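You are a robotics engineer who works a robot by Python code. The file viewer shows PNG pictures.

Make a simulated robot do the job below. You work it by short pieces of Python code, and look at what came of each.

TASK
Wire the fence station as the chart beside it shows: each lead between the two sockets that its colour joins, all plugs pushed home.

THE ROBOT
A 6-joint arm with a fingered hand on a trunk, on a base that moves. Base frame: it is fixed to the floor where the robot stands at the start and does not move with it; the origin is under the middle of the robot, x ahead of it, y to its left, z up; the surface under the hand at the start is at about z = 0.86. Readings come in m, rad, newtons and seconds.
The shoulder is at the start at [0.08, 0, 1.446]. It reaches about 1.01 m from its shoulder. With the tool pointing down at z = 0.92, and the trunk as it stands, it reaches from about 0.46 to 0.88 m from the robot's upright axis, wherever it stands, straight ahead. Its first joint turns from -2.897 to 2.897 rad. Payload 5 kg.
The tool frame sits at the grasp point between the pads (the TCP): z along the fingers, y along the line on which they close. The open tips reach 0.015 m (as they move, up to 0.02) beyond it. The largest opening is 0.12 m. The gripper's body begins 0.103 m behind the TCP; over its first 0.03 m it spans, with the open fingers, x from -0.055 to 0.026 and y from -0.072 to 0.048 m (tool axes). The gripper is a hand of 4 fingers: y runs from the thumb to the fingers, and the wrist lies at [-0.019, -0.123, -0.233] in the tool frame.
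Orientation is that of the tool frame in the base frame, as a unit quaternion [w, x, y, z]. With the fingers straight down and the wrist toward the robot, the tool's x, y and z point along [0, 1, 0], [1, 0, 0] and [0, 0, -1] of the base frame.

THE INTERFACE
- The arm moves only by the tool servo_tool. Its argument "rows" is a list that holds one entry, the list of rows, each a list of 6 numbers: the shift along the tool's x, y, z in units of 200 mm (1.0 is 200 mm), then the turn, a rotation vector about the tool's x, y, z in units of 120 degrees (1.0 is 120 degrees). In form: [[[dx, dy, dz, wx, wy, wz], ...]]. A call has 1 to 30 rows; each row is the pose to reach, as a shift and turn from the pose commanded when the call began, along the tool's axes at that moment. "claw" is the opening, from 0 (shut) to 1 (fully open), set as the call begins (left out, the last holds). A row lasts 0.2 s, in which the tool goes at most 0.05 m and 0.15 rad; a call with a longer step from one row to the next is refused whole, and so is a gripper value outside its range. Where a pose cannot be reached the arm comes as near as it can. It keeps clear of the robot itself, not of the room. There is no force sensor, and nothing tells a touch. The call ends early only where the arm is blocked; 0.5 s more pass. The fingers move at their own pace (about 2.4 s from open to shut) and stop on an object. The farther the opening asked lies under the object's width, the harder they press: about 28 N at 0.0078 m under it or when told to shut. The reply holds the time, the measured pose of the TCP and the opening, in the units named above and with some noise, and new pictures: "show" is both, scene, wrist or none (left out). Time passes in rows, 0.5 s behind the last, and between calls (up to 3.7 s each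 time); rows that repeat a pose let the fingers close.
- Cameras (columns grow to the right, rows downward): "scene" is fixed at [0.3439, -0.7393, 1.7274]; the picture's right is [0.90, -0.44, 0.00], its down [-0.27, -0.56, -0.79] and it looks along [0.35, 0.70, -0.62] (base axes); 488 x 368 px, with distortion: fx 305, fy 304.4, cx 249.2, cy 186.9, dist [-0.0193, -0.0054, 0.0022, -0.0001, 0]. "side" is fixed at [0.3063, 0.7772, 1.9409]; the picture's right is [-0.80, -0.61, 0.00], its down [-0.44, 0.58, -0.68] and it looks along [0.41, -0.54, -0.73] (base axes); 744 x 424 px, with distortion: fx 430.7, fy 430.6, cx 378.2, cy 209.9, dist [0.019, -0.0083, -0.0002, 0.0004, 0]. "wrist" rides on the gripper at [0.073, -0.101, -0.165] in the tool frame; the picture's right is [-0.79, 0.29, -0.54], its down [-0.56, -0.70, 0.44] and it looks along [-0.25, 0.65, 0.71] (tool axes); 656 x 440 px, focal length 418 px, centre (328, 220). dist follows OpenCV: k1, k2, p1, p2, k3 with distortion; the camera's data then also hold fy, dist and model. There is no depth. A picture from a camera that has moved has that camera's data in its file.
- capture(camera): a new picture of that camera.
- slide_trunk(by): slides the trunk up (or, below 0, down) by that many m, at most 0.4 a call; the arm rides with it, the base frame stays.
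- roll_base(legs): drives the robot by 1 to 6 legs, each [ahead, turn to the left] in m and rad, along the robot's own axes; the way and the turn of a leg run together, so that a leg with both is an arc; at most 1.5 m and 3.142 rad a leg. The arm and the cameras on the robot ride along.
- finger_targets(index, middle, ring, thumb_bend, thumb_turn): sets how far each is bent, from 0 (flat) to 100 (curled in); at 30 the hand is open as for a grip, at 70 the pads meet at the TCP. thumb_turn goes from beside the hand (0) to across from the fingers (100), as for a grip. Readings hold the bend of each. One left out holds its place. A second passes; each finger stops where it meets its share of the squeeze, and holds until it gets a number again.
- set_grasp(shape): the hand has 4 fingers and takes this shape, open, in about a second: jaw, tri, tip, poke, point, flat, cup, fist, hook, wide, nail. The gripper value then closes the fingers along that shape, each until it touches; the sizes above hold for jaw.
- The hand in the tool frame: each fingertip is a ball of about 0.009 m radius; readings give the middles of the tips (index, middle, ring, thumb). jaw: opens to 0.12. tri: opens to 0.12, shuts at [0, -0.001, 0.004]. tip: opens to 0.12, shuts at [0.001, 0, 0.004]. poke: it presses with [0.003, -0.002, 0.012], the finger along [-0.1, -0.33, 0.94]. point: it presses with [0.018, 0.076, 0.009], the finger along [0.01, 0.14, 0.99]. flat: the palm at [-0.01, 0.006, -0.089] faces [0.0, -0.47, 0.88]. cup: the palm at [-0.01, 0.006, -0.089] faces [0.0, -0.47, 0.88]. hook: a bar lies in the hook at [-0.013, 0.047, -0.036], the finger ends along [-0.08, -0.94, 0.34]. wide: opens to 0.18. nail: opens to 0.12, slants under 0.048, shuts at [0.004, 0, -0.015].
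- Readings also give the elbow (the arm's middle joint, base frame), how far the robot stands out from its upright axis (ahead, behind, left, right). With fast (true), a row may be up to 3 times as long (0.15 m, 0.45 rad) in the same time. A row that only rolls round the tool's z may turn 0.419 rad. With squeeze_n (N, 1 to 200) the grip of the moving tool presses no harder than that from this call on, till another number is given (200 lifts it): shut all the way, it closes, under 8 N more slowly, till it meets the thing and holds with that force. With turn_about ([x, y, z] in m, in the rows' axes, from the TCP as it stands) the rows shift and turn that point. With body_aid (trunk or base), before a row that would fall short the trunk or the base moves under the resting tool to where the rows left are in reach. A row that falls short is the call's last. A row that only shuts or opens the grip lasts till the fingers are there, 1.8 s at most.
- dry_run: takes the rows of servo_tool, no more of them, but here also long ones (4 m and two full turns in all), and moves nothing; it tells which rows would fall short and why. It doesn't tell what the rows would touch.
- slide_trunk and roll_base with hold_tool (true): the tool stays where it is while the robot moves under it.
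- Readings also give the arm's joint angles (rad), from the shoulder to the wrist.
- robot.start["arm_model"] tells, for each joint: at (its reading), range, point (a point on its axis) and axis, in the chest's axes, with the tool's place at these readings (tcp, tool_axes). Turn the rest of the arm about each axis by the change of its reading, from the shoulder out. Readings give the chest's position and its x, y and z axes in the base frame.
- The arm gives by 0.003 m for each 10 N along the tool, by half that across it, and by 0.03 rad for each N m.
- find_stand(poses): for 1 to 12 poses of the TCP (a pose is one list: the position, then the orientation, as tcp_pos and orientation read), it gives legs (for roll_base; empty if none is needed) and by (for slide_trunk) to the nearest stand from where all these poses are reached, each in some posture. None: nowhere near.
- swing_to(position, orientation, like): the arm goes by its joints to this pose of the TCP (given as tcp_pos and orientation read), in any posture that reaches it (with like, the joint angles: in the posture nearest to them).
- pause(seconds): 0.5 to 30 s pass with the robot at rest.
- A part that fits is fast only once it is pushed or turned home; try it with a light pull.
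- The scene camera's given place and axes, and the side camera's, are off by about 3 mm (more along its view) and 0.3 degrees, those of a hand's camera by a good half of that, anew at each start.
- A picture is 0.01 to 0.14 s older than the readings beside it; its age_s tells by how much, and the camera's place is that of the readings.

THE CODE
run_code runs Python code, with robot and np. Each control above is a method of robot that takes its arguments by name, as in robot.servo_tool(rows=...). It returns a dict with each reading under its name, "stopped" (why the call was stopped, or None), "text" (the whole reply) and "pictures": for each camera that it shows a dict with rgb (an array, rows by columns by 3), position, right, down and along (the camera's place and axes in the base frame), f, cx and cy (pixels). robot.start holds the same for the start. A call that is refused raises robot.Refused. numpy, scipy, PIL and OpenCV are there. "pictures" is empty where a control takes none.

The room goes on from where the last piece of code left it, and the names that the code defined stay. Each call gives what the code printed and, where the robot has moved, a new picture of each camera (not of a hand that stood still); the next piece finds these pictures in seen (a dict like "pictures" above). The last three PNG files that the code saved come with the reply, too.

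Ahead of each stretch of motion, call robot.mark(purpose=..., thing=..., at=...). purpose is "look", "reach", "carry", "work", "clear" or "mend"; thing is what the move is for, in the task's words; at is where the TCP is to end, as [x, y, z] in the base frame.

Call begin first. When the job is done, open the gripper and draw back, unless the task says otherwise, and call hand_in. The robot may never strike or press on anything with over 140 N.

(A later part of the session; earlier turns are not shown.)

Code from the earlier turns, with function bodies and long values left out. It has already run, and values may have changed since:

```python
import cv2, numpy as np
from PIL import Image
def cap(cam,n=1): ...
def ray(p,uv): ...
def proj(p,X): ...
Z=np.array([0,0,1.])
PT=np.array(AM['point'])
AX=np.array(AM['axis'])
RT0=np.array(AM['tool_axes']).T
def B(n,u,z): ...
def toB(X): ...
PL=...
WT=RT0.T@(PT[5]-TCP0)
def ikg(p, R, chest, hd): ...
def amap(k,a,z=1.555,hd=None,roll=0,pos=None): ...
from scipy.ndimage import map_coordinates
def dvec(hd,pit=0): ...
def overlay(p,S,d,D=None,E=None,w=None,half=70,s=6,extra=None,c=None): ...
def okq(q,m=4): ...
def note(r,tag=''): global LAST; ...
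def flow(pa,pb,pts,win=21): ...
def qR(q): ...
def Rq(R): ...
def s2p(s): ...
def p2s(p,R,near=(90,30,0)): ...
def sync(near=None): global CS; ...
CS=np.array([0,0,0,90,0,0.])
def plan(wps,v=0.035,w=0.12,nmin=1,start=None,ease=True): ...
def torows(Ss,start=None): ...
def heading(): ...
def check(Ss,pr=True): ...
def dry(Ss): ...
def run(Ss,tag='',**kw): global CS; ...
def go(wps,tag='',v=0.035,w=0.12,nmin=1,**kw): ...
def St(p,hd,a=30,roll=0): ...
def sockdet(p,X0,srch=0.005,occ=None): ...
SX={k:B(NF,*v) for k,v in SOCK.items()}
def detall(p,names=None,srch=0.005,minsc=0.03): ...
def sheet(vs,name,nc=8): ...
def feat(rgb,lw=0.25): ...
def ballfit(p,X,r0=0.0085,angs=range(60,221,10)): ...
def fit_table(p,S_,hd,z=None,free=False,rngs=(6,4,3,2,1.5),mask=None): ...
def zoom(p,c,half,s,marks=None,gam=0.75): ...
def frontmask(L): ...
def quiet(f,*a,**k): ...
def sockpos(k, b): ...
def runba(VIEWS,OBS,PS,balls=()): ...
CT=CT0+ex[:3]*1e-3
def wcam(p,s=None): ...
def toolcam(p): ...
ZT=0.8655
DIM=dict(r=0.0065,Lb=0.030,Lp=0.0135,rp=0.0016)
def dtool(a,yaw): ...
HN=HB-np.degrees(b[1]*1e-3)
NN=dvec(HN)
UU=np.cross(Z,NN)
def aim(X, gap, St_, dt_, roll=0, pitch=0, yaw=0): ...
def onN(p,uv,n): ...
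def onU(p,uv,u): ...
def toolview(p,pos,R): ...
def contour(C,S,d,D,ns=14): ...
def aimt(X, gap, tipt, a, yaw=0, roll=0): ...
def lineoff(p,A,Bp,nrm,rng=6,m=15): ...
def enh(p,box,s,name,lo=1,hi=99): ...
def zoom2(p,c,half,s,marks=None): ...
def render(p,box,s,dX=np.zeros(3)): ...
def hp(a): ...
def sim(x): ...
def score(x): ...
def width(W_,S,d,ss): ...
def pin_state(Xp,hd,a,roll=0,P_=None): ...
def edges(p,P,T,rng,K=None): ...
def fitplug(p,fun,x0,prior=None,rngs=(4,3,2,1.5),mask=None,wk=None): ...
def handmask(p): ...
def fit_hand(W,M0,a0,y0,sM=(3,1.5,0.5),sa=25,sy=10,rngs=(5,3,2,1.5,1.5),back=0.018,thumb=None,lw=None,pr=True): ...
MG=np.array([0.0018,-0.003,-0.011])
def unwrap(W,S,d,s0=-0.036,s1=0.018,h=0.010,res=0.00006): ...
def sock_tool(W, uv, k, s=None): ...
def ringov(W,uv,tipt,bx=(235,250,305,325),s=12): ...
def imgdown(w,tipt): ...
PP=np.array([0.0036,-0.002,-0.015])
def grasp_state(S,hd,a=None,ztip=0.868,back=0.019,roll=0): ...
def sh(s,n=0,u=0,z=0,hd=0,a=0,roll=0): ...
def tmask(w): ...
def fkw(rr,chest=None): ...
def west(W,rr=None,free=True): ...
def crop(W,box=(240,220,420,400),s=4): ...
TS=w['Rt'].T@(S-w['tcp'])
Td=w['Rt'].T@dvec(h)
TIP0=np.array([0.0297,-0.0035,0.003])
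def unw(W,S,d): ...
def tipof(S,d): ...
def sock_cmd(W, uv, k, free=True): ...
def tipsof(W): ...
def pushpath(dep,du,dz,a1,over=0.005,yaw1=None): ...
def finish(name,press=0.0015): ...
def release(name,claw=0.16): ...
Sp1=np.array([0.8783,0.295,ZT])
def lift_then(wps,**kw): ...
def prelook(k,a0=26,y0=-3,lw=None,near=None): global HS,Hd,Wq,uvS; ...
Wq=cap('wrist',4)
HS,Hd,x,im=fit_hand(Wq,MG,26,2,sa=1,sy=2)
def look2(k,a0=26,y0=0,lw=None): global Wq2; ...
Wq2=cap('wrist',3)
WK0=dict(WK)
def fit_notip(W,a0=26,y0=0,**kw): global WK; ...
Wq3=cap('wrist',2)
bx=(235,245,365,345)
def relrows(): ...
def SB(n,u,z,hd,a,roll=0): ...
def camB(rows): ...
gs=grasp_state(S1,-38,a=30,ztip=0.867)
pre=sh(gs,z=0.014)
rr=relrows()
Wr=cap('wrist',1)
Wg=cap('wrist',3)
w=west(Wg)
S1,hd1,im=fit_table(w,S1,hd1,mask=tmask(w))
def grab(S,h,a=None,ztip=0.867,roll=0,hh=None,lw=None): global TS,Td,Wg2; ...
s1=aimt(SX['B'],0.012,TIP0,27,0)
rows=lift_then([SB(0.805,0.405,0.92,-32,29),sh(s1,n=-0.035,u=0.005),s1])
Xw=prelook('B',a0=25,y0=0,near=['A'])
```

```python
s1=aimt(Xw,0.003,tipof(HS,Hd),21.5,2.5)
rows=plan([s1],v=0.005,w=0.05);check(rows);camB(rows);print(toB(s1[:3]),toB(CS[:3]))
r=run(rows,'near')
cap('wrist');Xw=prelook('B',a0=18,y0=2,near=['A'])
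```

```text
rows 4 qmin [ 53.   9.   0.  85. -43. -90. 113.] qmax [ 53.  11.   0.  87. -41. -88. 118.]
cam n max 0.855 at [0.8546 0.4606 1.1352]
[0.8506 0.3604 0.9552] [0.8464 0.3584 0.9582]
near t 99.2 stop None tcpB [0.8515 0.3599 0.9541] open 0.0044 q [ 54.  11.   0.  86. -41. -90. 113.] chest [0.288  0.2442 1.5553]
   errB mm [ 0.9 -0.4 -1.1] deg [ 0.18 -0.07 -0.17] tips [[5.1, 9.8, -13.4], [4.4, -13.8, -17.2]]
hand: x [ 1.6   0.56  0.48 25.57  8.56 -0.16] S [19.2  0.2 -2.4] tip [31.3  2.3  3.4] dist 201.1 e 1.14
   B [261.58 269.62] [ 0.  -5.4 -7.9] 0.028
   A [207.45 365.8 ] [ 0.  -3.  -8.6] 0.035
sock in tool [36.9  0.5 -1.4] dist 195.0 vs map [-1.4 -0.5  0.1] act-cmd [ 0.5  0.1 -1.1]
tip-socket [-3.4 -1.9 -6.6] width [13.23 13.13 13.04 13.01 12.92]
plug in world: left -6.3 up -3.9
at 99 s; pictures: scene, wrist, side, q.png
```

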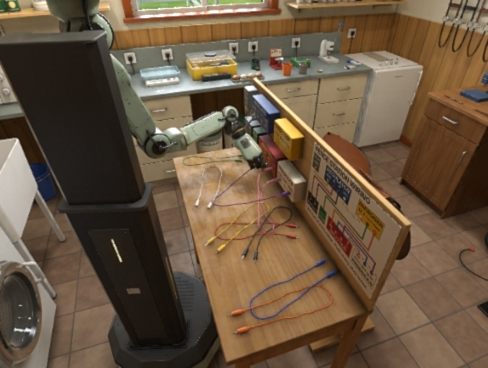

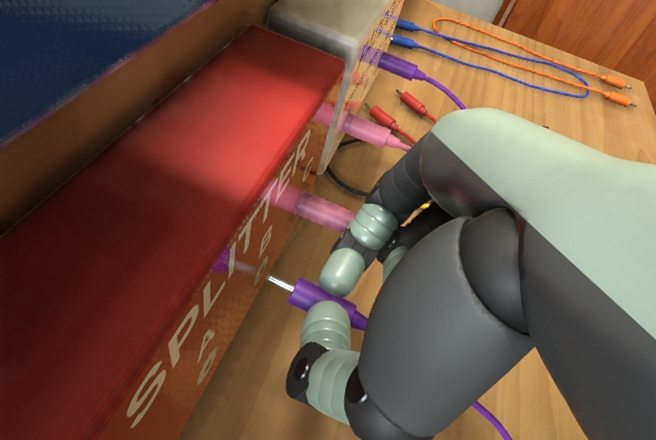

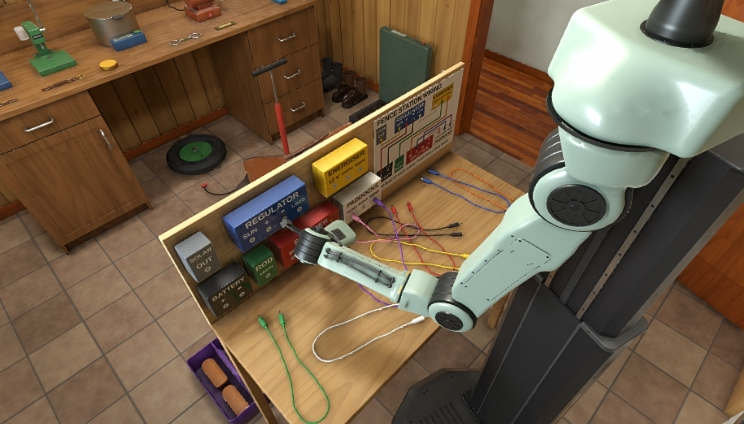

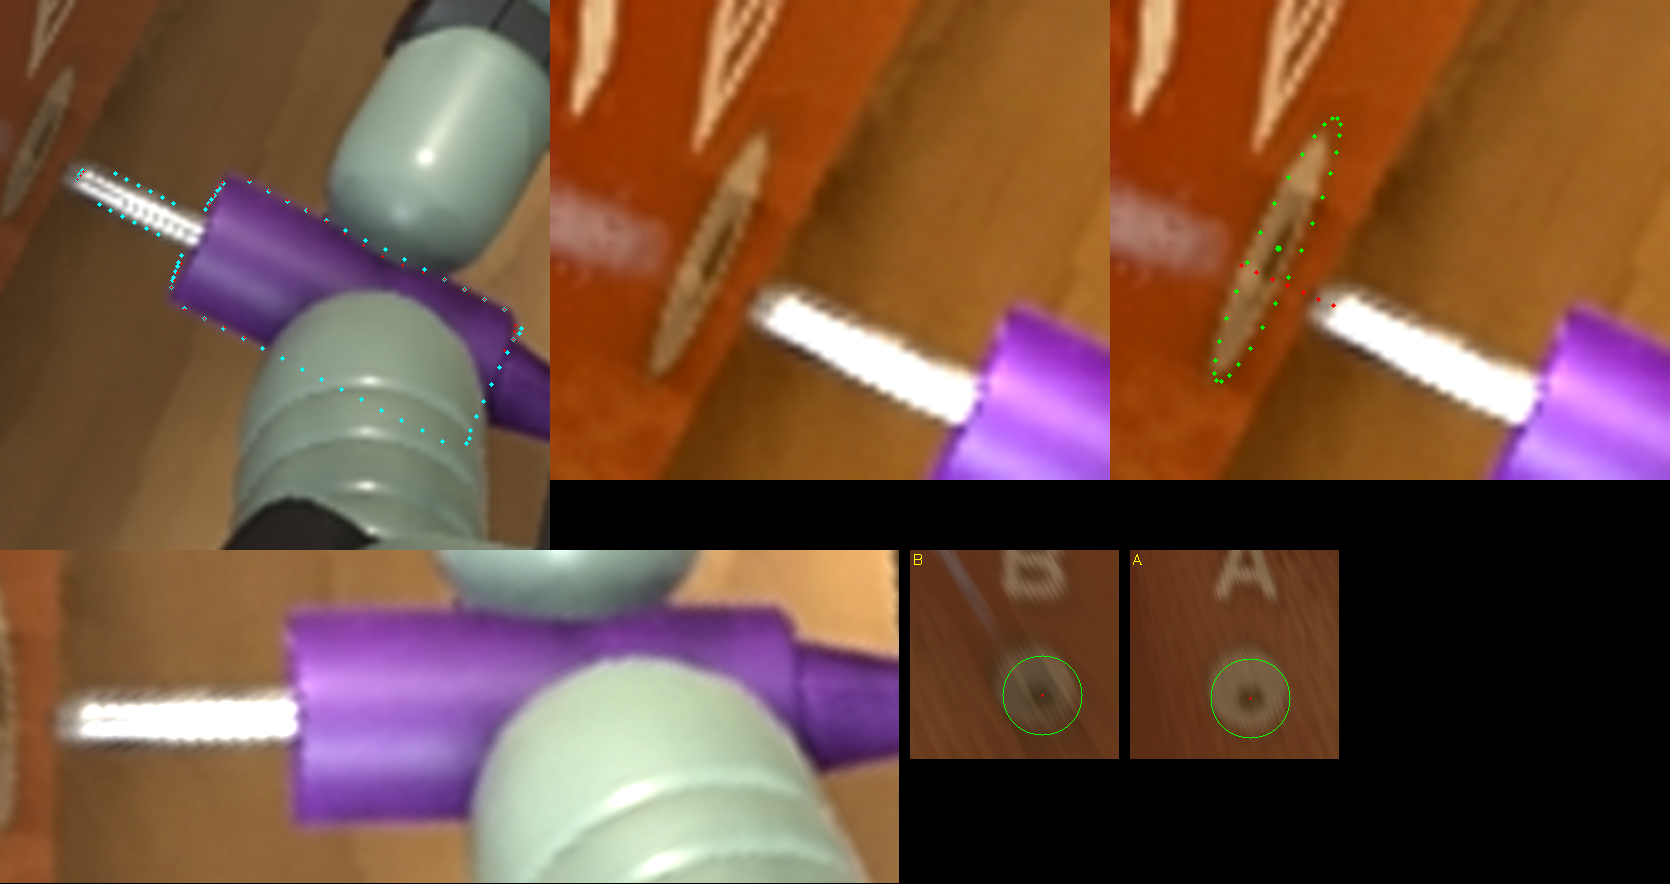

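```python
def tipprof(W,S,d,pr=False):
    p=toolcam(W);u0=proj(p,S)[0];u1=proj(p,S+0.0135*d)[0];e=(u1-u0);L=np.linalg.norm(e);e/=L;t=np.array([-e[1],e[0]])
    f=feat(W['rgb'],1.0);s=np.arange(-7,8.01,0.25)
    def g(o):
        xy=u1[None]+s[:,None]*e+o*t
        return np.stack([map_coordinates(f[...,c],[xy[:,1],xy[:,0]],order=1) for c in range(4)],-1)
    c=(g(-0.7)+g(0)+g(0.7))/3;b1=(g(-5.5)+g(-6.5))/2;b2=(g(5.5)+g(6.5))/2
    wv=np.array([1,1,1,0.6])
    D=np.minimum.reduce([np.linalg.norm((c-b)*wv,axis=1) for b in(b1,b2,(b1+b2)/2)])
    th=max(18,0.5*min(np.median(D[s<-3]),60))
    i=int(np.argmax(s>=-4))
    while i<len(s)-3 and (D[i:i+3]>th).any(): i+=1
    st=s[i]-0.25*(th-D[i])/max(D[i-1]-D[i],1e-6)
    if pr: print(D[::2].round().astype(int),th,st)
    return u1+st*e,st
print(tipprof(Wg2,TS,Td,True))
tp0=np.array([33.4,-0.1,-0.4])*1e-3;d_=dtool(17.28,3.21);S_=tp0-0.0135*d_
print(tipprof(Wq,S_,d_,True))
def fit2(W,a0=24,y0=0,sa=8,sy=4,lw=None,tipuv=None,notip=False,pr=True,sM=(3,1.5,0.6)):
    p=toolcam(W);p['thumb']=LAST['fingertips'][3]
    if lw is not None:p['lw']=lw
    p['_f1']=W.setdefault('_f1',feat(W['rgb'],1.0))
    d0=dtool(26,0);e=np.array([0,1.,0]);v=np.cross(d0,e);D=DIM;wk=dict(WK0,tip=0,rear=0.25,rrim=0.3,rim=0)
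    def fun(x):
        d=dtool(x[3],x[4]);return MG+(x[0]*d0+x[1]*e+x[2]*v)*1e-3+0.018*d,d,D
    pri=lambda x:np.r_[x[:3]/sM,(x[3]-a0)/sa,(x[4]-y0)/sy]
    x,E,w,err=fitplug(p,fun,[0,0,0,a0,y0],rngs=(6,4,3,2),mask=handmask(p),prior=lambda x:np.r_[x[:3]/sM,(x[3]-a0)/sa,(x[4]-y0)/1.0],wk=wk)
    S,d,_=fun(x);tu=None
    if not notip:
        tu=tipprof(W,S,d)[0] if tipuv is None else np.array(tipuv,float)
        ax=proj(p,S+0.0135*d)[0]-proj(p,S)[0];ax/=np.linalg.norm(ax)
        def pri2(x):
            S,d,_=fun(x);return np.r_[pri(x),((proj(p,S+LPV*d)[0]-tu)@ax)/0.25]
    else: pri2=pri
    x,E,w,err=fitplug(p,fun,x,rngs=(2,1.5,1.5),mask=handmask(p),prior=pri2,wk=wk)
    S,d,_=fun(x);tip=tipof(S,d)
    if pr: print('hand: x',x.round(2),'S',(S*1e3).round(1),'tip',(tip*1e3).round(1),'dist %.1f'%(np.linalg.norm(tip-CT)*1e3),'e %.2f'%err,'tipuv',None if tu is None else tu.round(1))
    return S,d,x,overlay(p,S,d,D,E,w,half=55,s=5,extra=None if tu is None else [CT+ray(p,tu)*0.2])
vs=[]
for LPV in(0.0135,0.014):
  for W_ in(Wg2,Wq):
    S_,d_,x,im=fit2(W_);vs.append(im)
sheet(vs,'q.png',2)
```

```text
[38 35 32 31 32 32 32 31 29 26 24 24 25 24 18  7  5  4  2  1  1  1  1  2  3  3  2  1  1  1  1] 18 -0.014136724205333401
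(array([266.9197, 283.6316]), np.float64(-0.014136724205333401))
[100  95  96  98 103 101  97  90  79  70  63  59  55  46  33  19  11   6   4   2   1   2   2   3   2   4   7   6   6   3   2] 30.0 0.11003829953733538
(array([266.25  , 275.4027]), np.float64(0.11003829953733538))
hand: x [ 0.97  2.39 -0.18 29.86  0.36] S [18.4 -0.5 -1.8] tip [30.1 -0.4  4.9] dist 201.3 e 1.06 tipuv [266.9 283.7]
hand: x [ 2.11  0.85  0.57 17.36  3.64] S [20.6 -1.  -4.2] tip [33.5 -0.1 -0.2] dist 196.4 e 1.10 tipuv [266.  275.7]
hand: x [ 0.91  2.38 -0.22 32.22  1.75] S [17.9 -0.1 -1.2] tip [29.4  0.3  6. ] dist 202.7 e 0.99 tipuv [266.9 283.7]
hand: x [ 1.79  1.12  1.06 10.28 -0.67] S [20.7 -2.1 -6.1] tip [33.9 -2.3 -3.6] dist 192.3 e 1.25 tipuv [266.  275.7]
at 99 s; pictures: q.png
```

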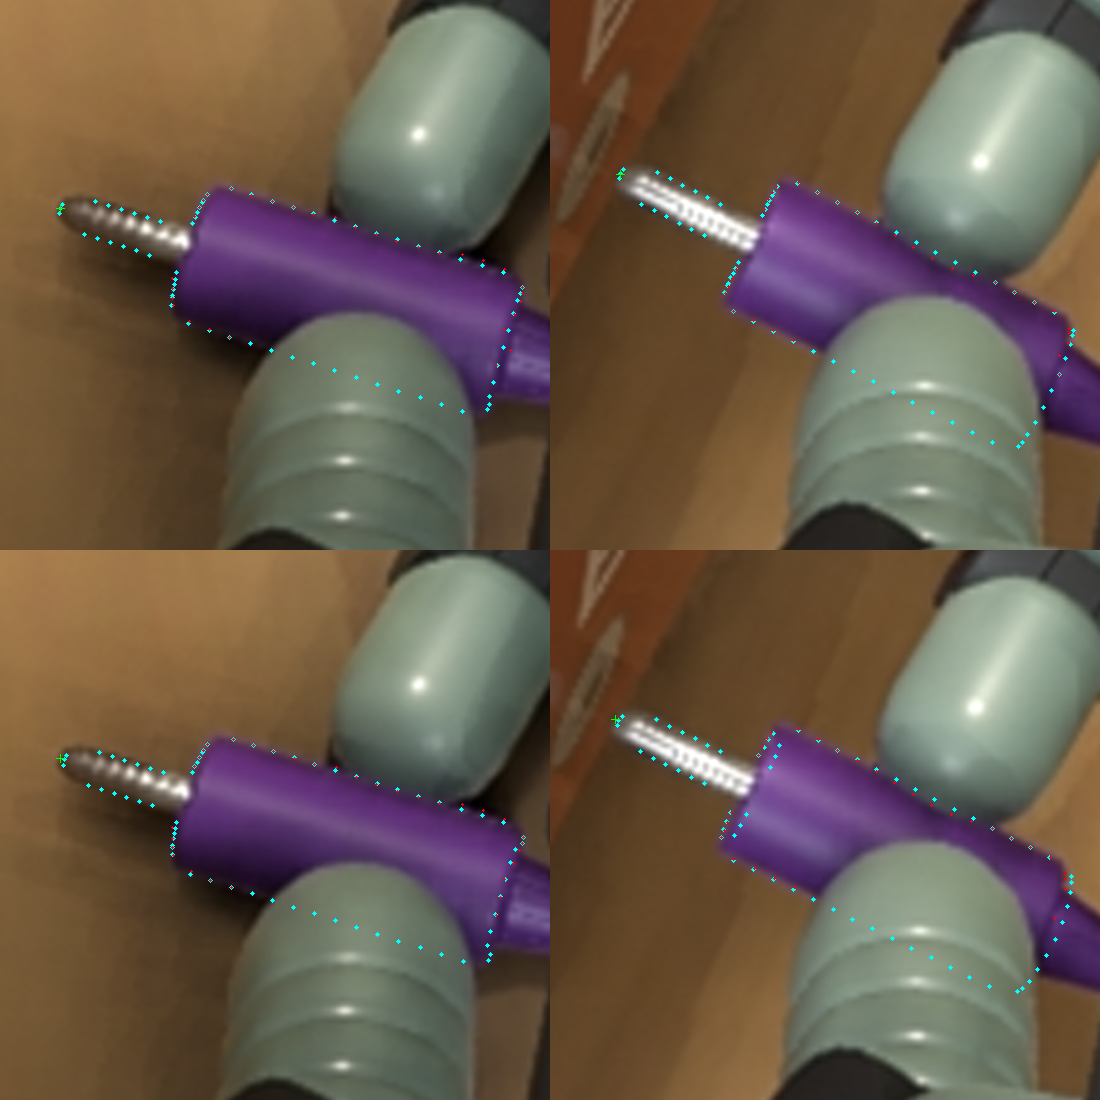

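```python
LPV=0.0135
def look(k,a0=24,y0=0,refit=True,lw=None,near=None,tipuv=None,uv=None,**kw):
    global HS,Hd,Wq,uvS,Xw,RES,FITIM
    cap('wrist');Wq=cap('wrist',4)
    if refit: HS,Hd,x,im=fit2(Wq,a0,y0,lw=lw,tipuv=tipuv,**kw)
    else: im=overlay(toolcam(Wq),HS,Hd,half=55,s=5)
    o,v=detall(west(Wq),[k]+(near or []),srch=0.012,minsc=0.0);uvS=o[k] if uv is None else np.array(uv,float)
    ro=ringov(Wq,uvS,tipof(HS,Hd),bx=(int(uvS[0])-20,int(uvS[1])-30,int(uvS[0])+45,int(uvS[1])+38),s=8)
    sheet([np.hstack([im[:544],ro])],'q.png')
    Xw,Xt,w=sock_cmd(Wq,uvS,k);RES=w['Rt']@(Xt-tipof(HS,Hd));print('socket-tip',(np.array([RES@NN,RES@UU,RES@Z])*1e3).round(1))
    dw=w['Rt']@Hd;print('plug in world: left %.1f up %.1f'%tuple(np.degrees([dw@UU,dw@Z])))
HS,Hd,x,im=fit2(Wq)
r=run([sh(CS,n=0.0005,u=-0.0003,z=0.0011),sh(CS,n=0.0012,u=-0.0004,z=0.0017)],'trim')
look('B',refit=False)
```

```text
hand: x [ 2.11  0.85  0.57 17.36  3.64] S [20.6 -1.  -4.2] tip [33.5 -0.1 -0.2] dist 196.4 e 1.10 tipuv [266.  275.7]
trim t 99.8 stop None tcpB [0.8505 0.3595 0.9565] open 0.0044 q [ 54.  11.   0.  86. -41. -90. 113.] chest [0.288  0.2443 1.5553]
   errB mm [-1.2 -0.5 -0.4] deg [ 0.2  -0.07 -0.28] tips [[5.1, 9.8, -13.4], [4.4, -13.8, -17.2]]
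   B [258.18 264.43] [-0.   3.2 12.1] 0.021
sock in tool [39.2  2.5 -0.4] dist 196.5 vs map [ 1.9 -2.9  2.1] act-cmd [ 0.1  0.2 -0.6]
socket-tip [ 5.3 -2.4  2.3]
plug in world: left -1.4 up 4.2
at 100 s; pictures: scene, wrist, side, q.png
```

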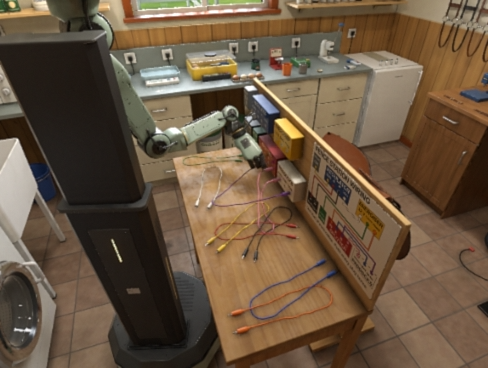

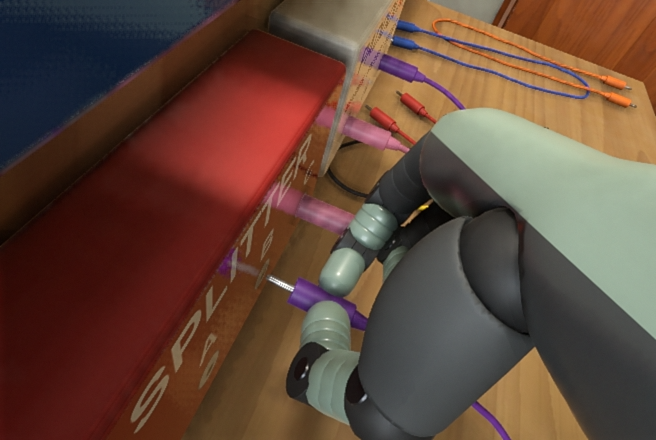

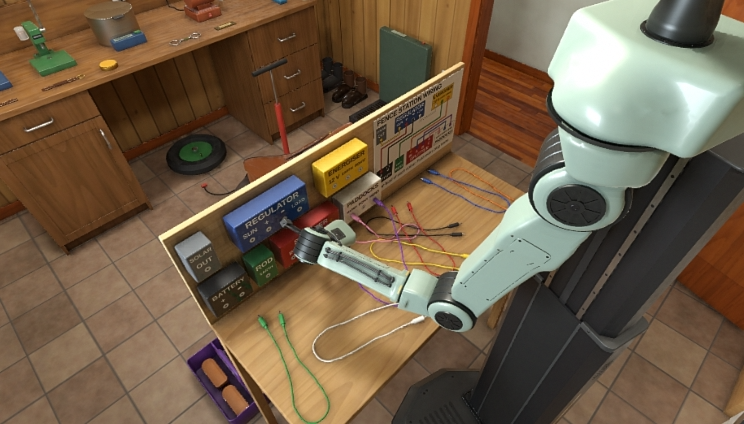

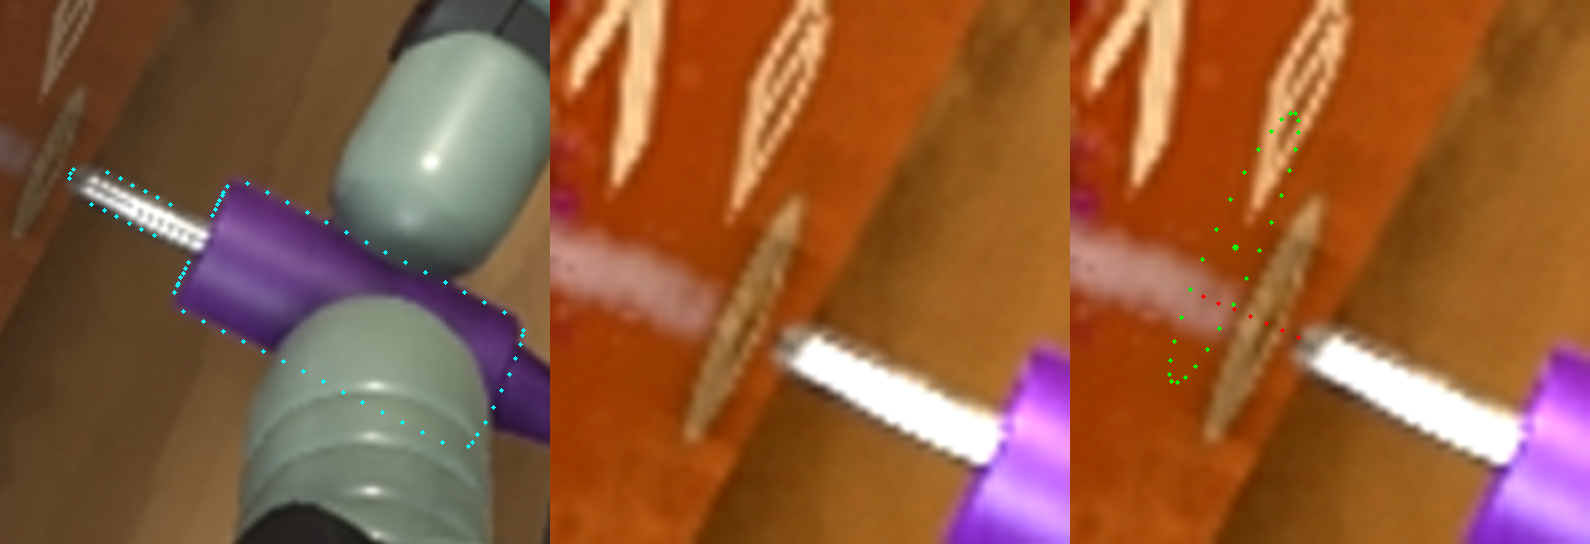

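```python
def enter(name,dn,du=0,dz=0):
    global Wq2
    robot.mark(purpose='work',thing=name,at=sh(CS,n=dn+0.011)[:3].tolist())
    r=run([sh(CS,n=dn*0.3,u=du,z=dz),sh(CS,n=dn*0.65,u=du,z=dz),sh(CS,n=dn,u=du,z=dz)],'enter')
    cap('wrist');cap('wrist');Wq2=cap('wrist',2)
    sheet([crop(Wq,bx,5),crop(Wq2,bx,5)],'q.png')
enter('purple plug into B',0.0055)
```

```text
enter t 100.7 stop None tcpB [0.8564 0.3588 0.9558] open 0.0044 q [ 54.  12.   0.  85. -41. -89. 113.] chest [0.2876 0.2445 1.5553]
   errB mm [-0.9 -1.1 -1.1] deg [ 0.2  -0.07 -0.28] tips [[5.1, 9.8, -13.4], [4.4, -13.8, -17.2]]
at 101 s; pictures: scene, wrist, side, q.png
```

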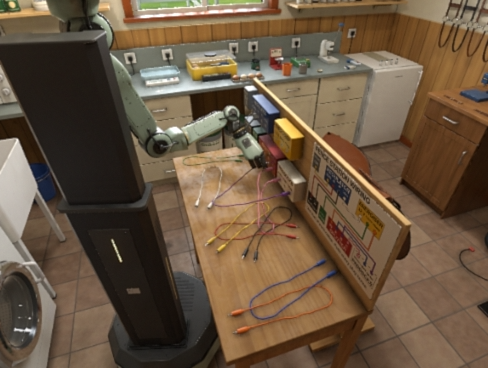

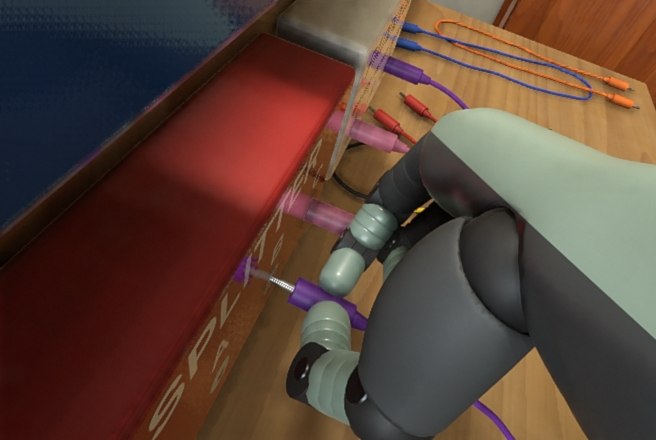

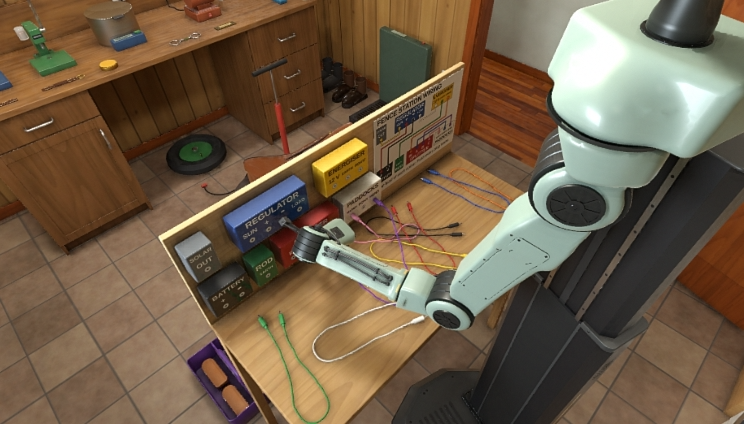

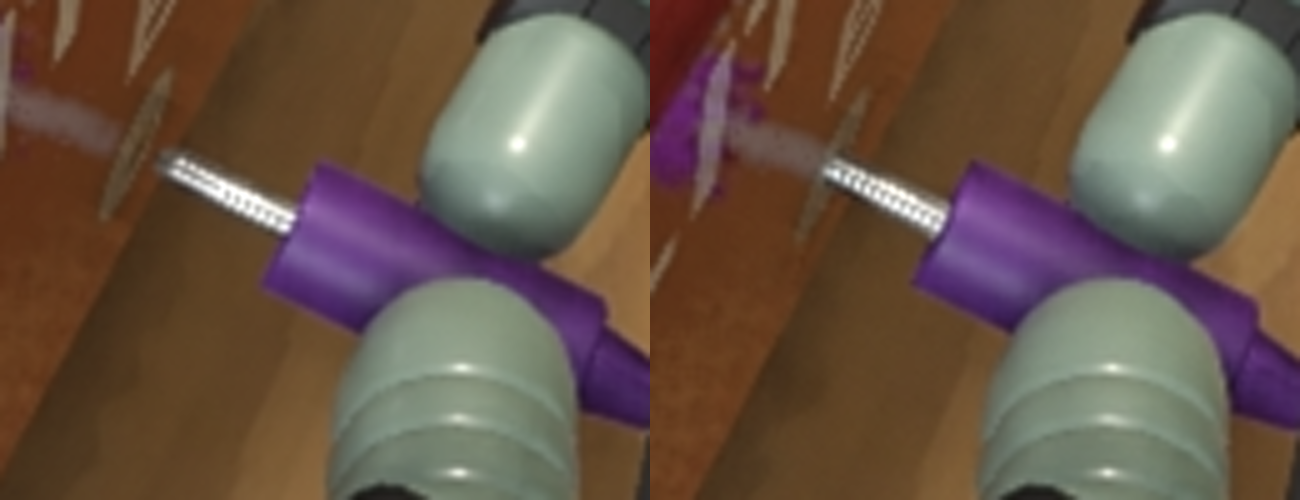

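```python
def push(dep,du,dz,a1,over=0.005,yaw1=None):
    global Wq3
    rows=pushpath(dep,du,dz,a1,over=over,yaw1=yaw1);assert check(rows,False);camB(rows)
    r=run(rows,'push')
    cap('wrist');Wq3=cap('wrist',2)
    sheet([crop(Wq2,bx,5),crop(Wq3,bx,5)],'q.png')
push(0.0025,0.001,0.0045,26)
```

```text
cam n max 0.864 at [0.864  0.4605 1.1417]
push t 102.3 stop None tcpB [0.8697 0.3603 0.9603] open 0.0043 q [ 54.  12.   0.  85. -43. -86. 115.] chest [0.2865 0.2442 1.5536]
   errB mm [-4.4 -0.7 -1.3] deg [0.2  0.23 0.04] tips [[4.6, 10.7, -14.6], [1.7, -14.2, -16.5]]
at 102 s; pictures: scene, wrist, side, q.png
```

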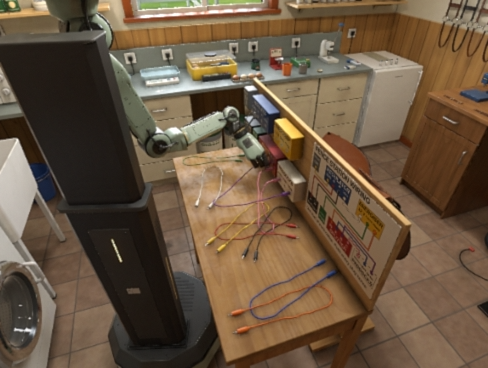

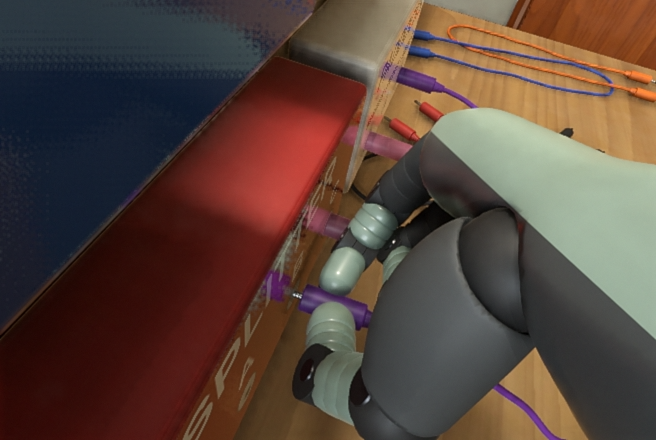

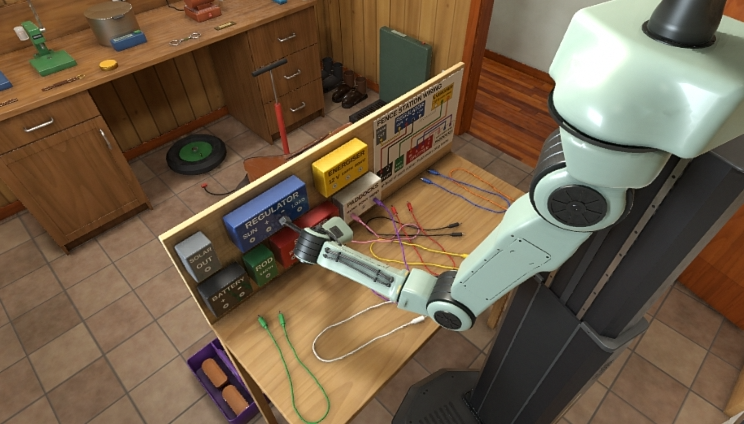

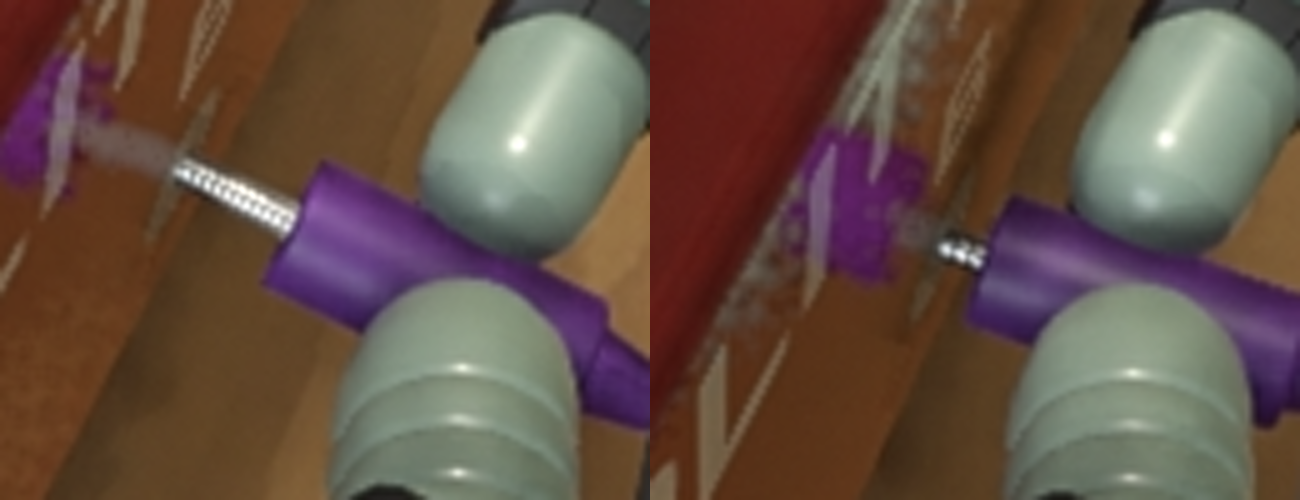

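```python
def tilt(k,W,uv,a0=27,y0=0,lw=None,slid=0.003):
    # plug whose axis passes through the socket mouth
    Xw_,Xt,w=sock_cmd(W,np.array(uv,float),k)
    p=toolcam(W);p['thumb']=LAST['fingertips'][3]
    if lw is not None:p['lw']=lw
    wk=dict(WK0,tip=0,rear=0.25,rrim=0.3,rim=0);rr_=(Xt-CT)/np.linalg.norm(Xt-CT);dn=np.cross(rr_,dtool(26,0));dn/=np.linalg.norm(dn)
    def fun(x):
        d=dtool(x[0],x[1]);return Xt+(x[3]*rr_+x[4]*dn)*1e-3-x[2]*1e-3*d,d,DIM
    def pri(x):
        S,d,_=fun(x);M=S+((MG-S)@d)*d;e=(M-MG)*1e3
        return np.r_[(e@rr_-0.7)/0.7,x[3]/0.7,x[4]/0.4]
    x,E,w_,err=fitplug(p,fun,[a0,y0,4,0,0],rngs=(6,4,3,2,1.5),mask=handmask(p),prior=pri,wk=wk)
    S,d,_=fun(x);dw=w['Rt']@d;M=S+((MG-S)@d)*d
    print('x',x.round(2),'e %.2f'%err,'plug left %.1f up %.1f'%tuple(np.degrees([dw@UU,dw@Z])),'pinch behind shoulder %.1f'%(((S-M)@d)*1e3),'pinch-axis u,z',(np.array([(w['Rt']@(M-Xt))@v for v in(UU,Z)])*1e3).round(1))
    nt=w['Rt'].T@NN
    sheet([overlay(p,S,d,DIM,E,w_,half=55,s=8,extra=[Xt-nt*t for t in np.arange(0,0.045,0.005)])],'t.png')
tilt('B',Wq3,(235+(938-650)/5-.5,245+245/5-.5))
```

```text
sock in tool [18.5 -0.9 -0.6] dist 199.3 vs map [ 0.6 -0.2  0.2] act-cmd [-3.7 -0.8 -1. ]
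x [31.89  4.49  5.44  0.6   0.39] e 1.08 plug left -2.1 up -6.1 pinch behind shoulder 14.5 pinch-axis u,z [0.1 1.8]
at 102 s; pictures: t.png
```

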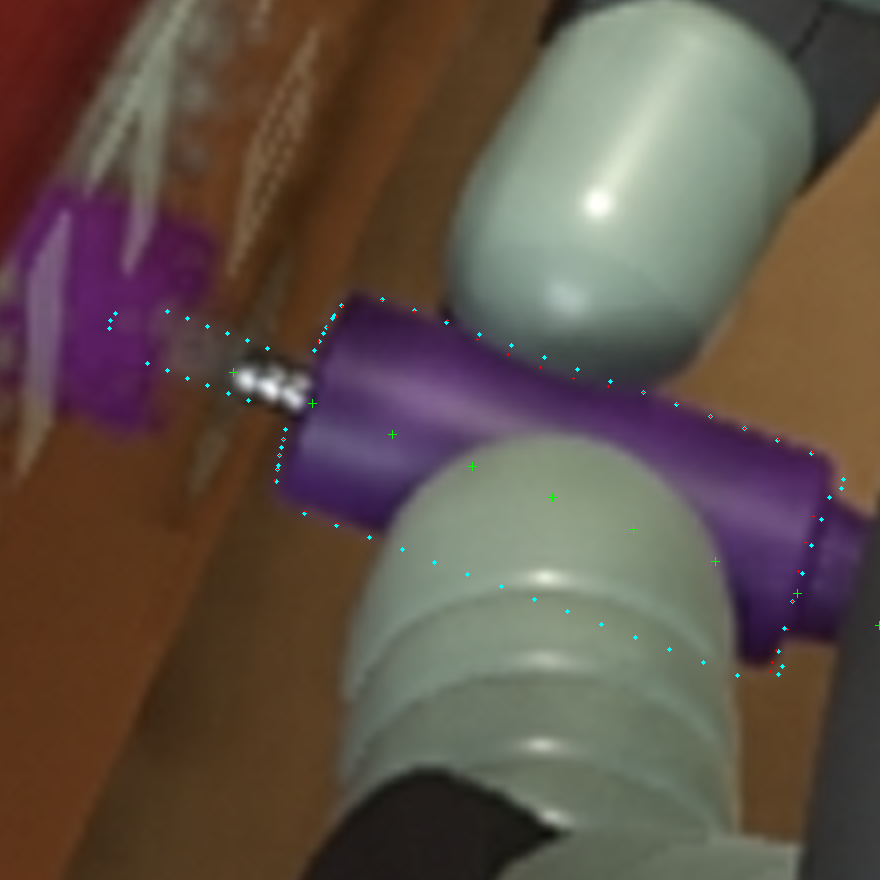

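```python
def repush(dn,du,dz,da=0):
    global Wq3,Wq2
    Wq2=Wq3;p,R=s2p(CS);Xp=p+R@MG;h0,a0,ro=CS[3:]
    rows=[pin_state(Xp+NN*dn*f+(UU*du+Z*dz)*g_,h0,a0+da*g_,ro) for f,g_ in[(-0.1,0.6),(0.1,1),(0.55,1),(1,1)]];camB(rows)
    r=run(rows,'push');cap('wrist');Wq3=cap('wrist',2)
    sheet([crop(Wq2,bx,5),crop(Wq3,bx,5)],'q.png')
repush(0.005,0.0,-0.002,1)
```

```text
cam n max 0.866 at [0.866  0.4604 1.1396]
push t 103.4 stop None tcpB [0.8742 0.361  0.9592] open 0.0048 q [ 54.  12.   0.  83. -43. -85. 116.] chest [0.2865 0.2446 1.5537]
   errB mm [-5.1  0.  -0.5] deg [-0.19  0.72 -0.28] tips [[4.6, 10.7, -14.6], [3.3, -14.1, -16.4]]
at 103 s; pictures: scene, wrist, side, q.png
```

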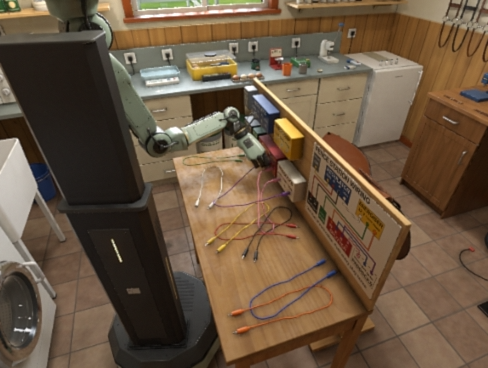

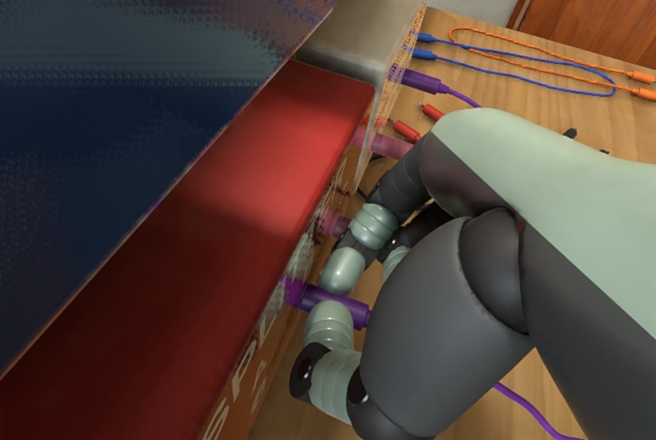

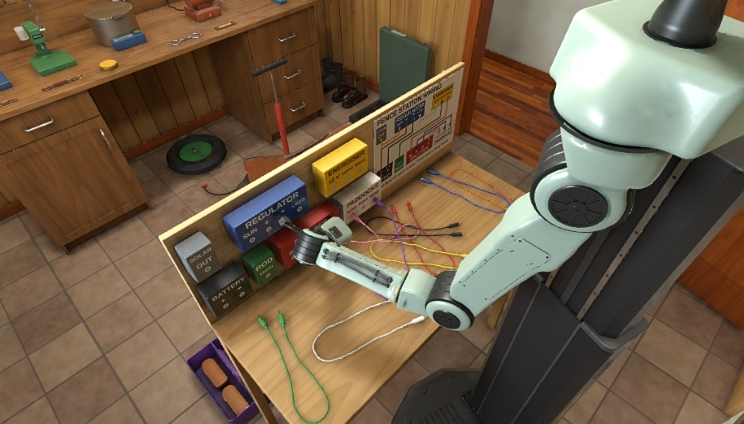

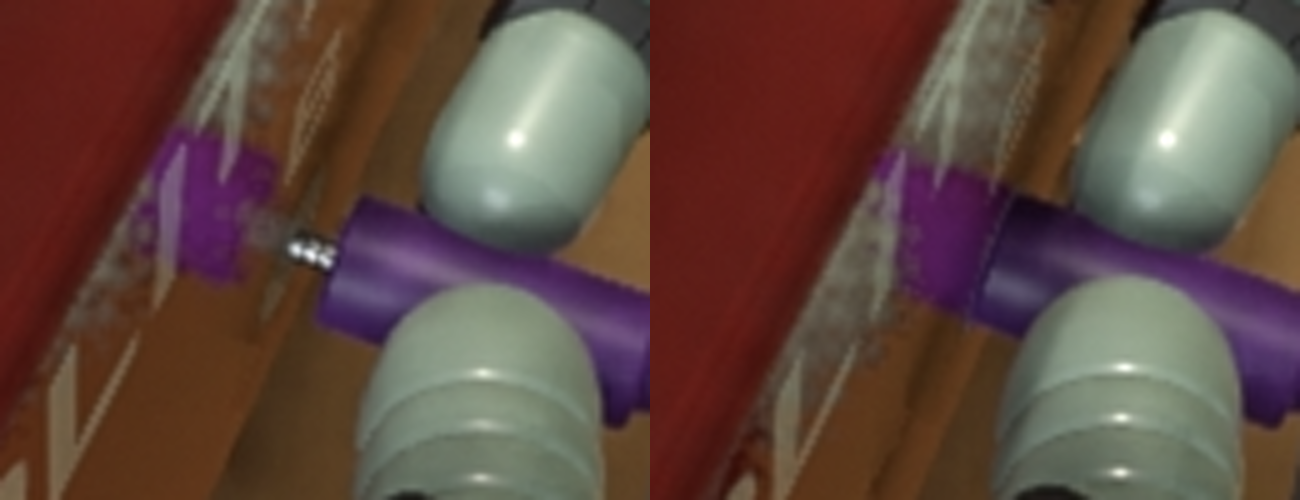

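```python
Wp=finish('purple',press=0);Wp=cap('wrist',2)
sheet([crop(Wq3,bx,5),crop(Wp,bx,5)],'q.png')
print(PL);print(RT0.T@AX[6],WT,PT[1],heading())
print({k:v for k,v in LAST.items() if k not in('text','pictures')})
print([(np.degrees(j['range']).round()) for j in robot.start['arm_model']['joints']] if 'joints' in robot.start['arm_model'] else robot.start['arm_model'])
```

```text
pull t 104.6 stop None tcpB [0.8713 0.3594 0.9604] open 0.0055 q [ 54.  12.   0.  84. -43. -85. 116.] chest [0.288  0.2441 1.5539]
   errB mm [ 0.6 -1.6  0.7] deg [-0.19  0.36 -0.17] tips [[4.6, 10.7, -14.6], [3.9, -15.1, -16.8]]
{'green1': (0.913, 0.504, -14), 'green2': (0.878, 0.465, -29), 'purple1': (0.868, 0.305, -38), 'purple2': (0.835, 0.261, -41), 'white1': (0.626, 0.213, 242), 'white2': (0.577, 0.239, 242), 'pink1': (0.787, 0.169, 90), 'pink2': (0.73, 0.172, 90), 'yellow1': (0.555, 0.017, 203), 'yellow2': (0.577, -0.035, 203), 'black1': (0.643, -0.103, 213), 'black2': (0.673, -0.149, 213), 'red1': (0.87, -0.054, -28), 'red2': (0.84, -0.109, -28), 'blue1': (0.864, -0.247, 3), 'blue2': (0.87, -0.301, 3), 'orange1': (0.527, -0.288, 175), 'orange2': (0.519, -0.344, 175)}
[0.     0.6018 0.7986] [-0.0194 -0.123  -0.233 ] [0.0799 0.     0.0001] 1.1547956372803043
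{'stopped': None, 'time': 104.6, 'tcp_pos': [0.9102, 0.2447, 0.9604], 'orientation': [0.012, 0.972, -0.044, 0.23], 'opening': 0.0055, 'shape': 'nail', 'bend': [75.0, 99.0, 100.0, 48.0, 100.0], 'fingertips': [[0.0046, 0.0107, -0.0146], [-0.0104, -0.0041, -0.0659], [-0.0333, -0.0057, -0.075], [0.0039, -0.0151, -0.0168]], 'joint angles': [0.937, 0.202, 0.0, 1.471, -0.756, -1.487, 2.028], 'elbow': [0.4666, 0.3076, 1.1623], "joints allow a turn about the tool's z of": [1.222, -1.396], 'trunk travel left (down, up)': [-0.833, 0.007], 'robot x, y, heading': [0.3154, 0.2055, 1.154], 'stands out': [0.42, 0.296, 0.338, 0.545], 'chest position': [0.3169, 0.2052, 1.5539], 'chest axes': [[0.4041, 0.9147, 0.0], [-0.9147, 0.4041, 0.0001], [0.0, 0.0, 1.0]]}
{'at': [-0.08936, 0.39514, 0.0, 1.6647, -0.05428, -1.41633, 0.07976], 'range': [[-2.86234, 2.86234], [-1.15192, 2.16421], [0.0, 0.0], [0.03491, 2.56563], [-2.86234, 2.86234], [-2.00713, 2.00713], [-3.00197, 3.00197]], 'point': [[0.0799, 0.0, 0.1051], [0.0799, 0.0, 0.0001], [0.1267, 0.0042, -0.1126], [0.2716, 0.0172, -0.3607], [0.3853, 0.0273, -0.3438], [0.5885, 0.0456, -0.2352], [0.6307, 0.0456, -0.2911]], 'axis': [[0.0001, 0.0, -1.0], [0.0892, -0.996, 0.0], [0.0, 0.0, 0.0], [0.0892, -0.996, 0.0], [0.8792, 0.0788, 0.47], [0.0637, -0.9968, 0.0479], [0.6018, 0.0, -0.7986]], 'slides': [False, False, False, False, False, False, False], 'tcp': [0.7115, 0.065, -0.4682], 'tool_axes': [[0.0, 1.0, 0.0], [1.0, 0.0, 0.0], [0.0, 0.0, -1.0]]}
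at 105 s; pictures: scene, wrist, side, q.png
```

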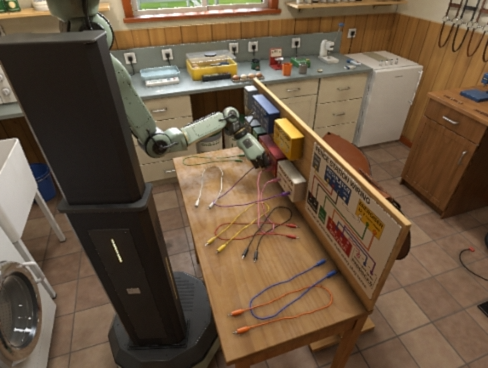

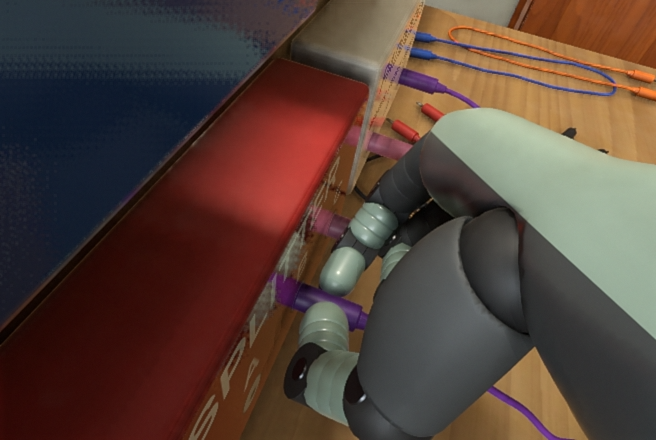

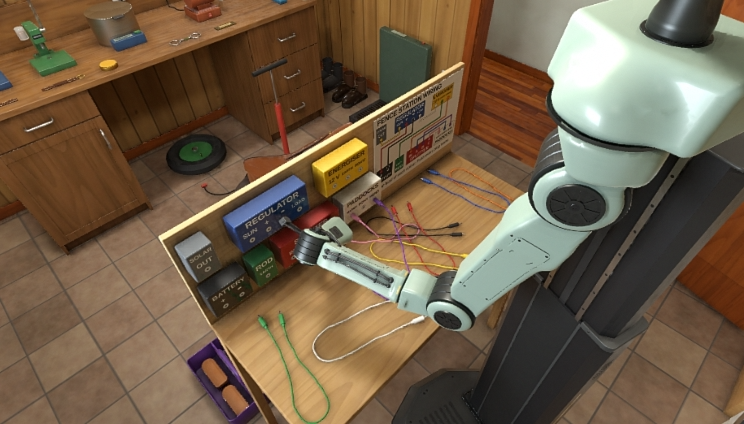

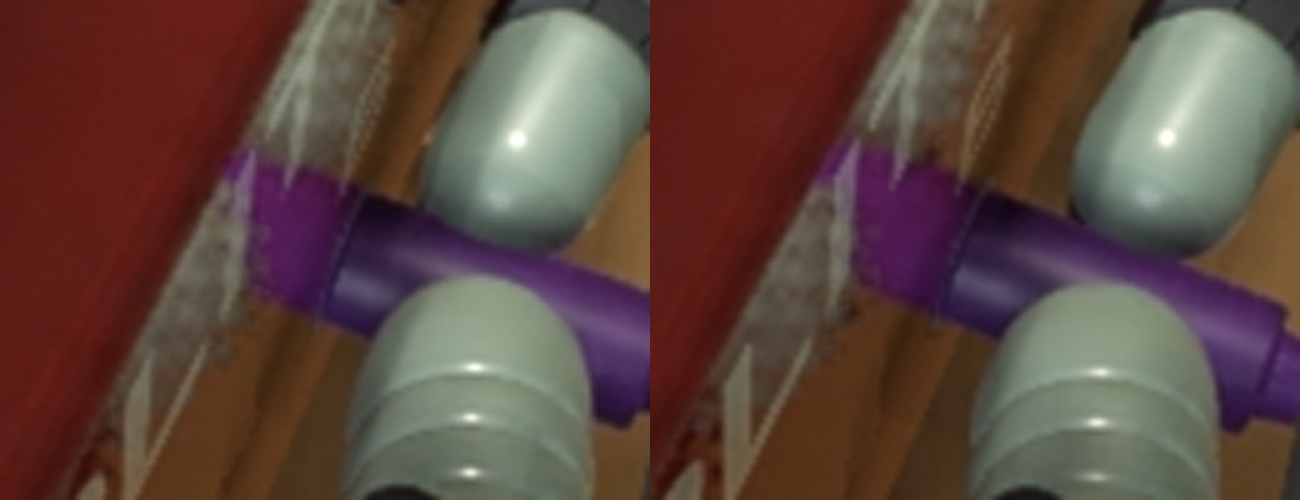

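```python
def feas(s,sn,su,z=1.555,m=3):
    p,R=s2p(s);q=ikg(p,R,B(sn,su,z)-np.array([0.08,0,0]),0)
    if q is None or q[3]<0.36: return None
    q=np.degrees(q);return q if (abs(q[5])<115-m and abs(q[6])<172-m and q[1]>-66+m and abs(q[4])<160) else None
def fmap(items,ns=(0.34,0.30,0.26,0.22,0.18,0.14),us=np.arange(0.66,-0.6,-0.03),z=1.555):
    print(' '*18+''.join(('%-5.2f'%u+' ')[:5] if i%5==0 else '' for i,u in enumerate(us)))
    for name,ss_ in items:
        for sn in ns:
            print('%-12s %.2f '%(name,sn)+''.join(next((c for c,s in zip('#+.',ss_) if feas(s,sn,su,z) is not None),' ') for su in us)+'|')
def pk(k,As=(32,26,18)):
    v=PL[k];return (k,[St(np.array([v[0],v[1],0.853]),v[2],a) for a in As])
def sk(k): return (k,[aimt(SX[k],-0.018,TIP0,27,0)])
fmap([pk(k) for k in['blue2','orange1','orange2','black1','black2','yellow1','white1','white2','red2','green1']],ns=(0.33,0.27,0.21,0.15))
fmap([sk(k) for k in['PONY','A','IN','FENCE','ROD','B-','B+','SOLAR']],ns=(0.33,0.27,0.21,0.15))
```

```text
0.66 0.51 0.36 0.21 0.06 -0.09-0.24-0.39-0.54
blue2        0.33               #######################     |
blue2        0.27                  ##################       |
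blue2        0.21                       #######             |
blue2        0.15                                           |
orange1      0.33                   .++         .+##########|
orange1      0.27                     .++##   .+############|
orange1      0.21                       ..++###############+|
orange1      0.15                          ....++++++++++...|
orange2      0.33                     .+#        ..+########|
orange2      0.27                       .++#    .+##########|
orange2      0.21                         ..++##############|
orange2      0.15                            ...+++++++++++.|
black1       0.33               .++##      #####++...       |
black1       0.27                  ....+++++.....           |
black1       0.21                                           |
black1       0.15                                           |
black2       0.33                  ..+++++##+++++...        |
black2       0.27                        .....              |
black2       0.21                                           |
black2       0.15                                           |
yellow1      0.33        .+#             .+########++.      |
yellow1      0.27          .+#           +######++..        |
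yellow1      0.21            ..+++##########+++...          |
yellow1      0.15                .............              |
white1       0.33 .                  ##++..                 |
white1       0.27   ####          ##++..                    |
white1       0.21       +++++++++...                        |
white1       0.15                                           |
white2       0.33 ..                  ##++.                 |
white2       0.27                   ##++..                  |
white2       0.21   ####         ##++..                     |
white2       0.15      ..++++++....                         |
red2         0.33       #####################+              |
red2         0.27          ################                 |
red2         0.21                                           |
red2         0.15                                           |
green1       0.33 ##########                                |
green1       0.27 ########                                  |
green1       0.21 ####                                      |
green1       0.15                                           |
                  0.66 0.51 0.36 0.21 0.06 -0.09-0.24-0.39-0.54
PONY         0.33 ############################              |
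PONY         0.27 ##########################                |
PONY         0.21  ######################                   |
PONY         0.15       #############                       |
A            0.33 #####################                     |
A            0.27 ###################                       |
A            0.21 ################                          |
A            0.15 ###########                               |
IN           0.33 ###################                       |
IN           0.27 #################                         |
IN           0.21 ##############                            |
IN           0.15 ##########                                |
FENCE        0.33 ######################      ###           |
FENCE        0.27 #############################             |
FENCE        0.21 ###########################               |
FENCE        0.15 #########################                 |
ROD          0.33 ################                          |
ROD          0.27 ##############                            |
ROD          0.21 ###########                               |
ROD          0.15 #######                                   |
B-           0.33 #############                             |
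B-           0.27 ###########                               |
B-           0.21 #########                                 |
B-           0.15 ####                                      |
B+           0.33 ############                              |
B+           0.27 ##########                                |
B+           0.21 #######                                   |
B+           0.15 ##                                        |
SOLAR        0.33 ######      ###                           |
SOLAR        0.27 #############                             |
SOLAR        0.21 ###########                               |
SOLAR        0.15 ########                                  |
at 105 s; pictures: none, as the robot has not moved
```

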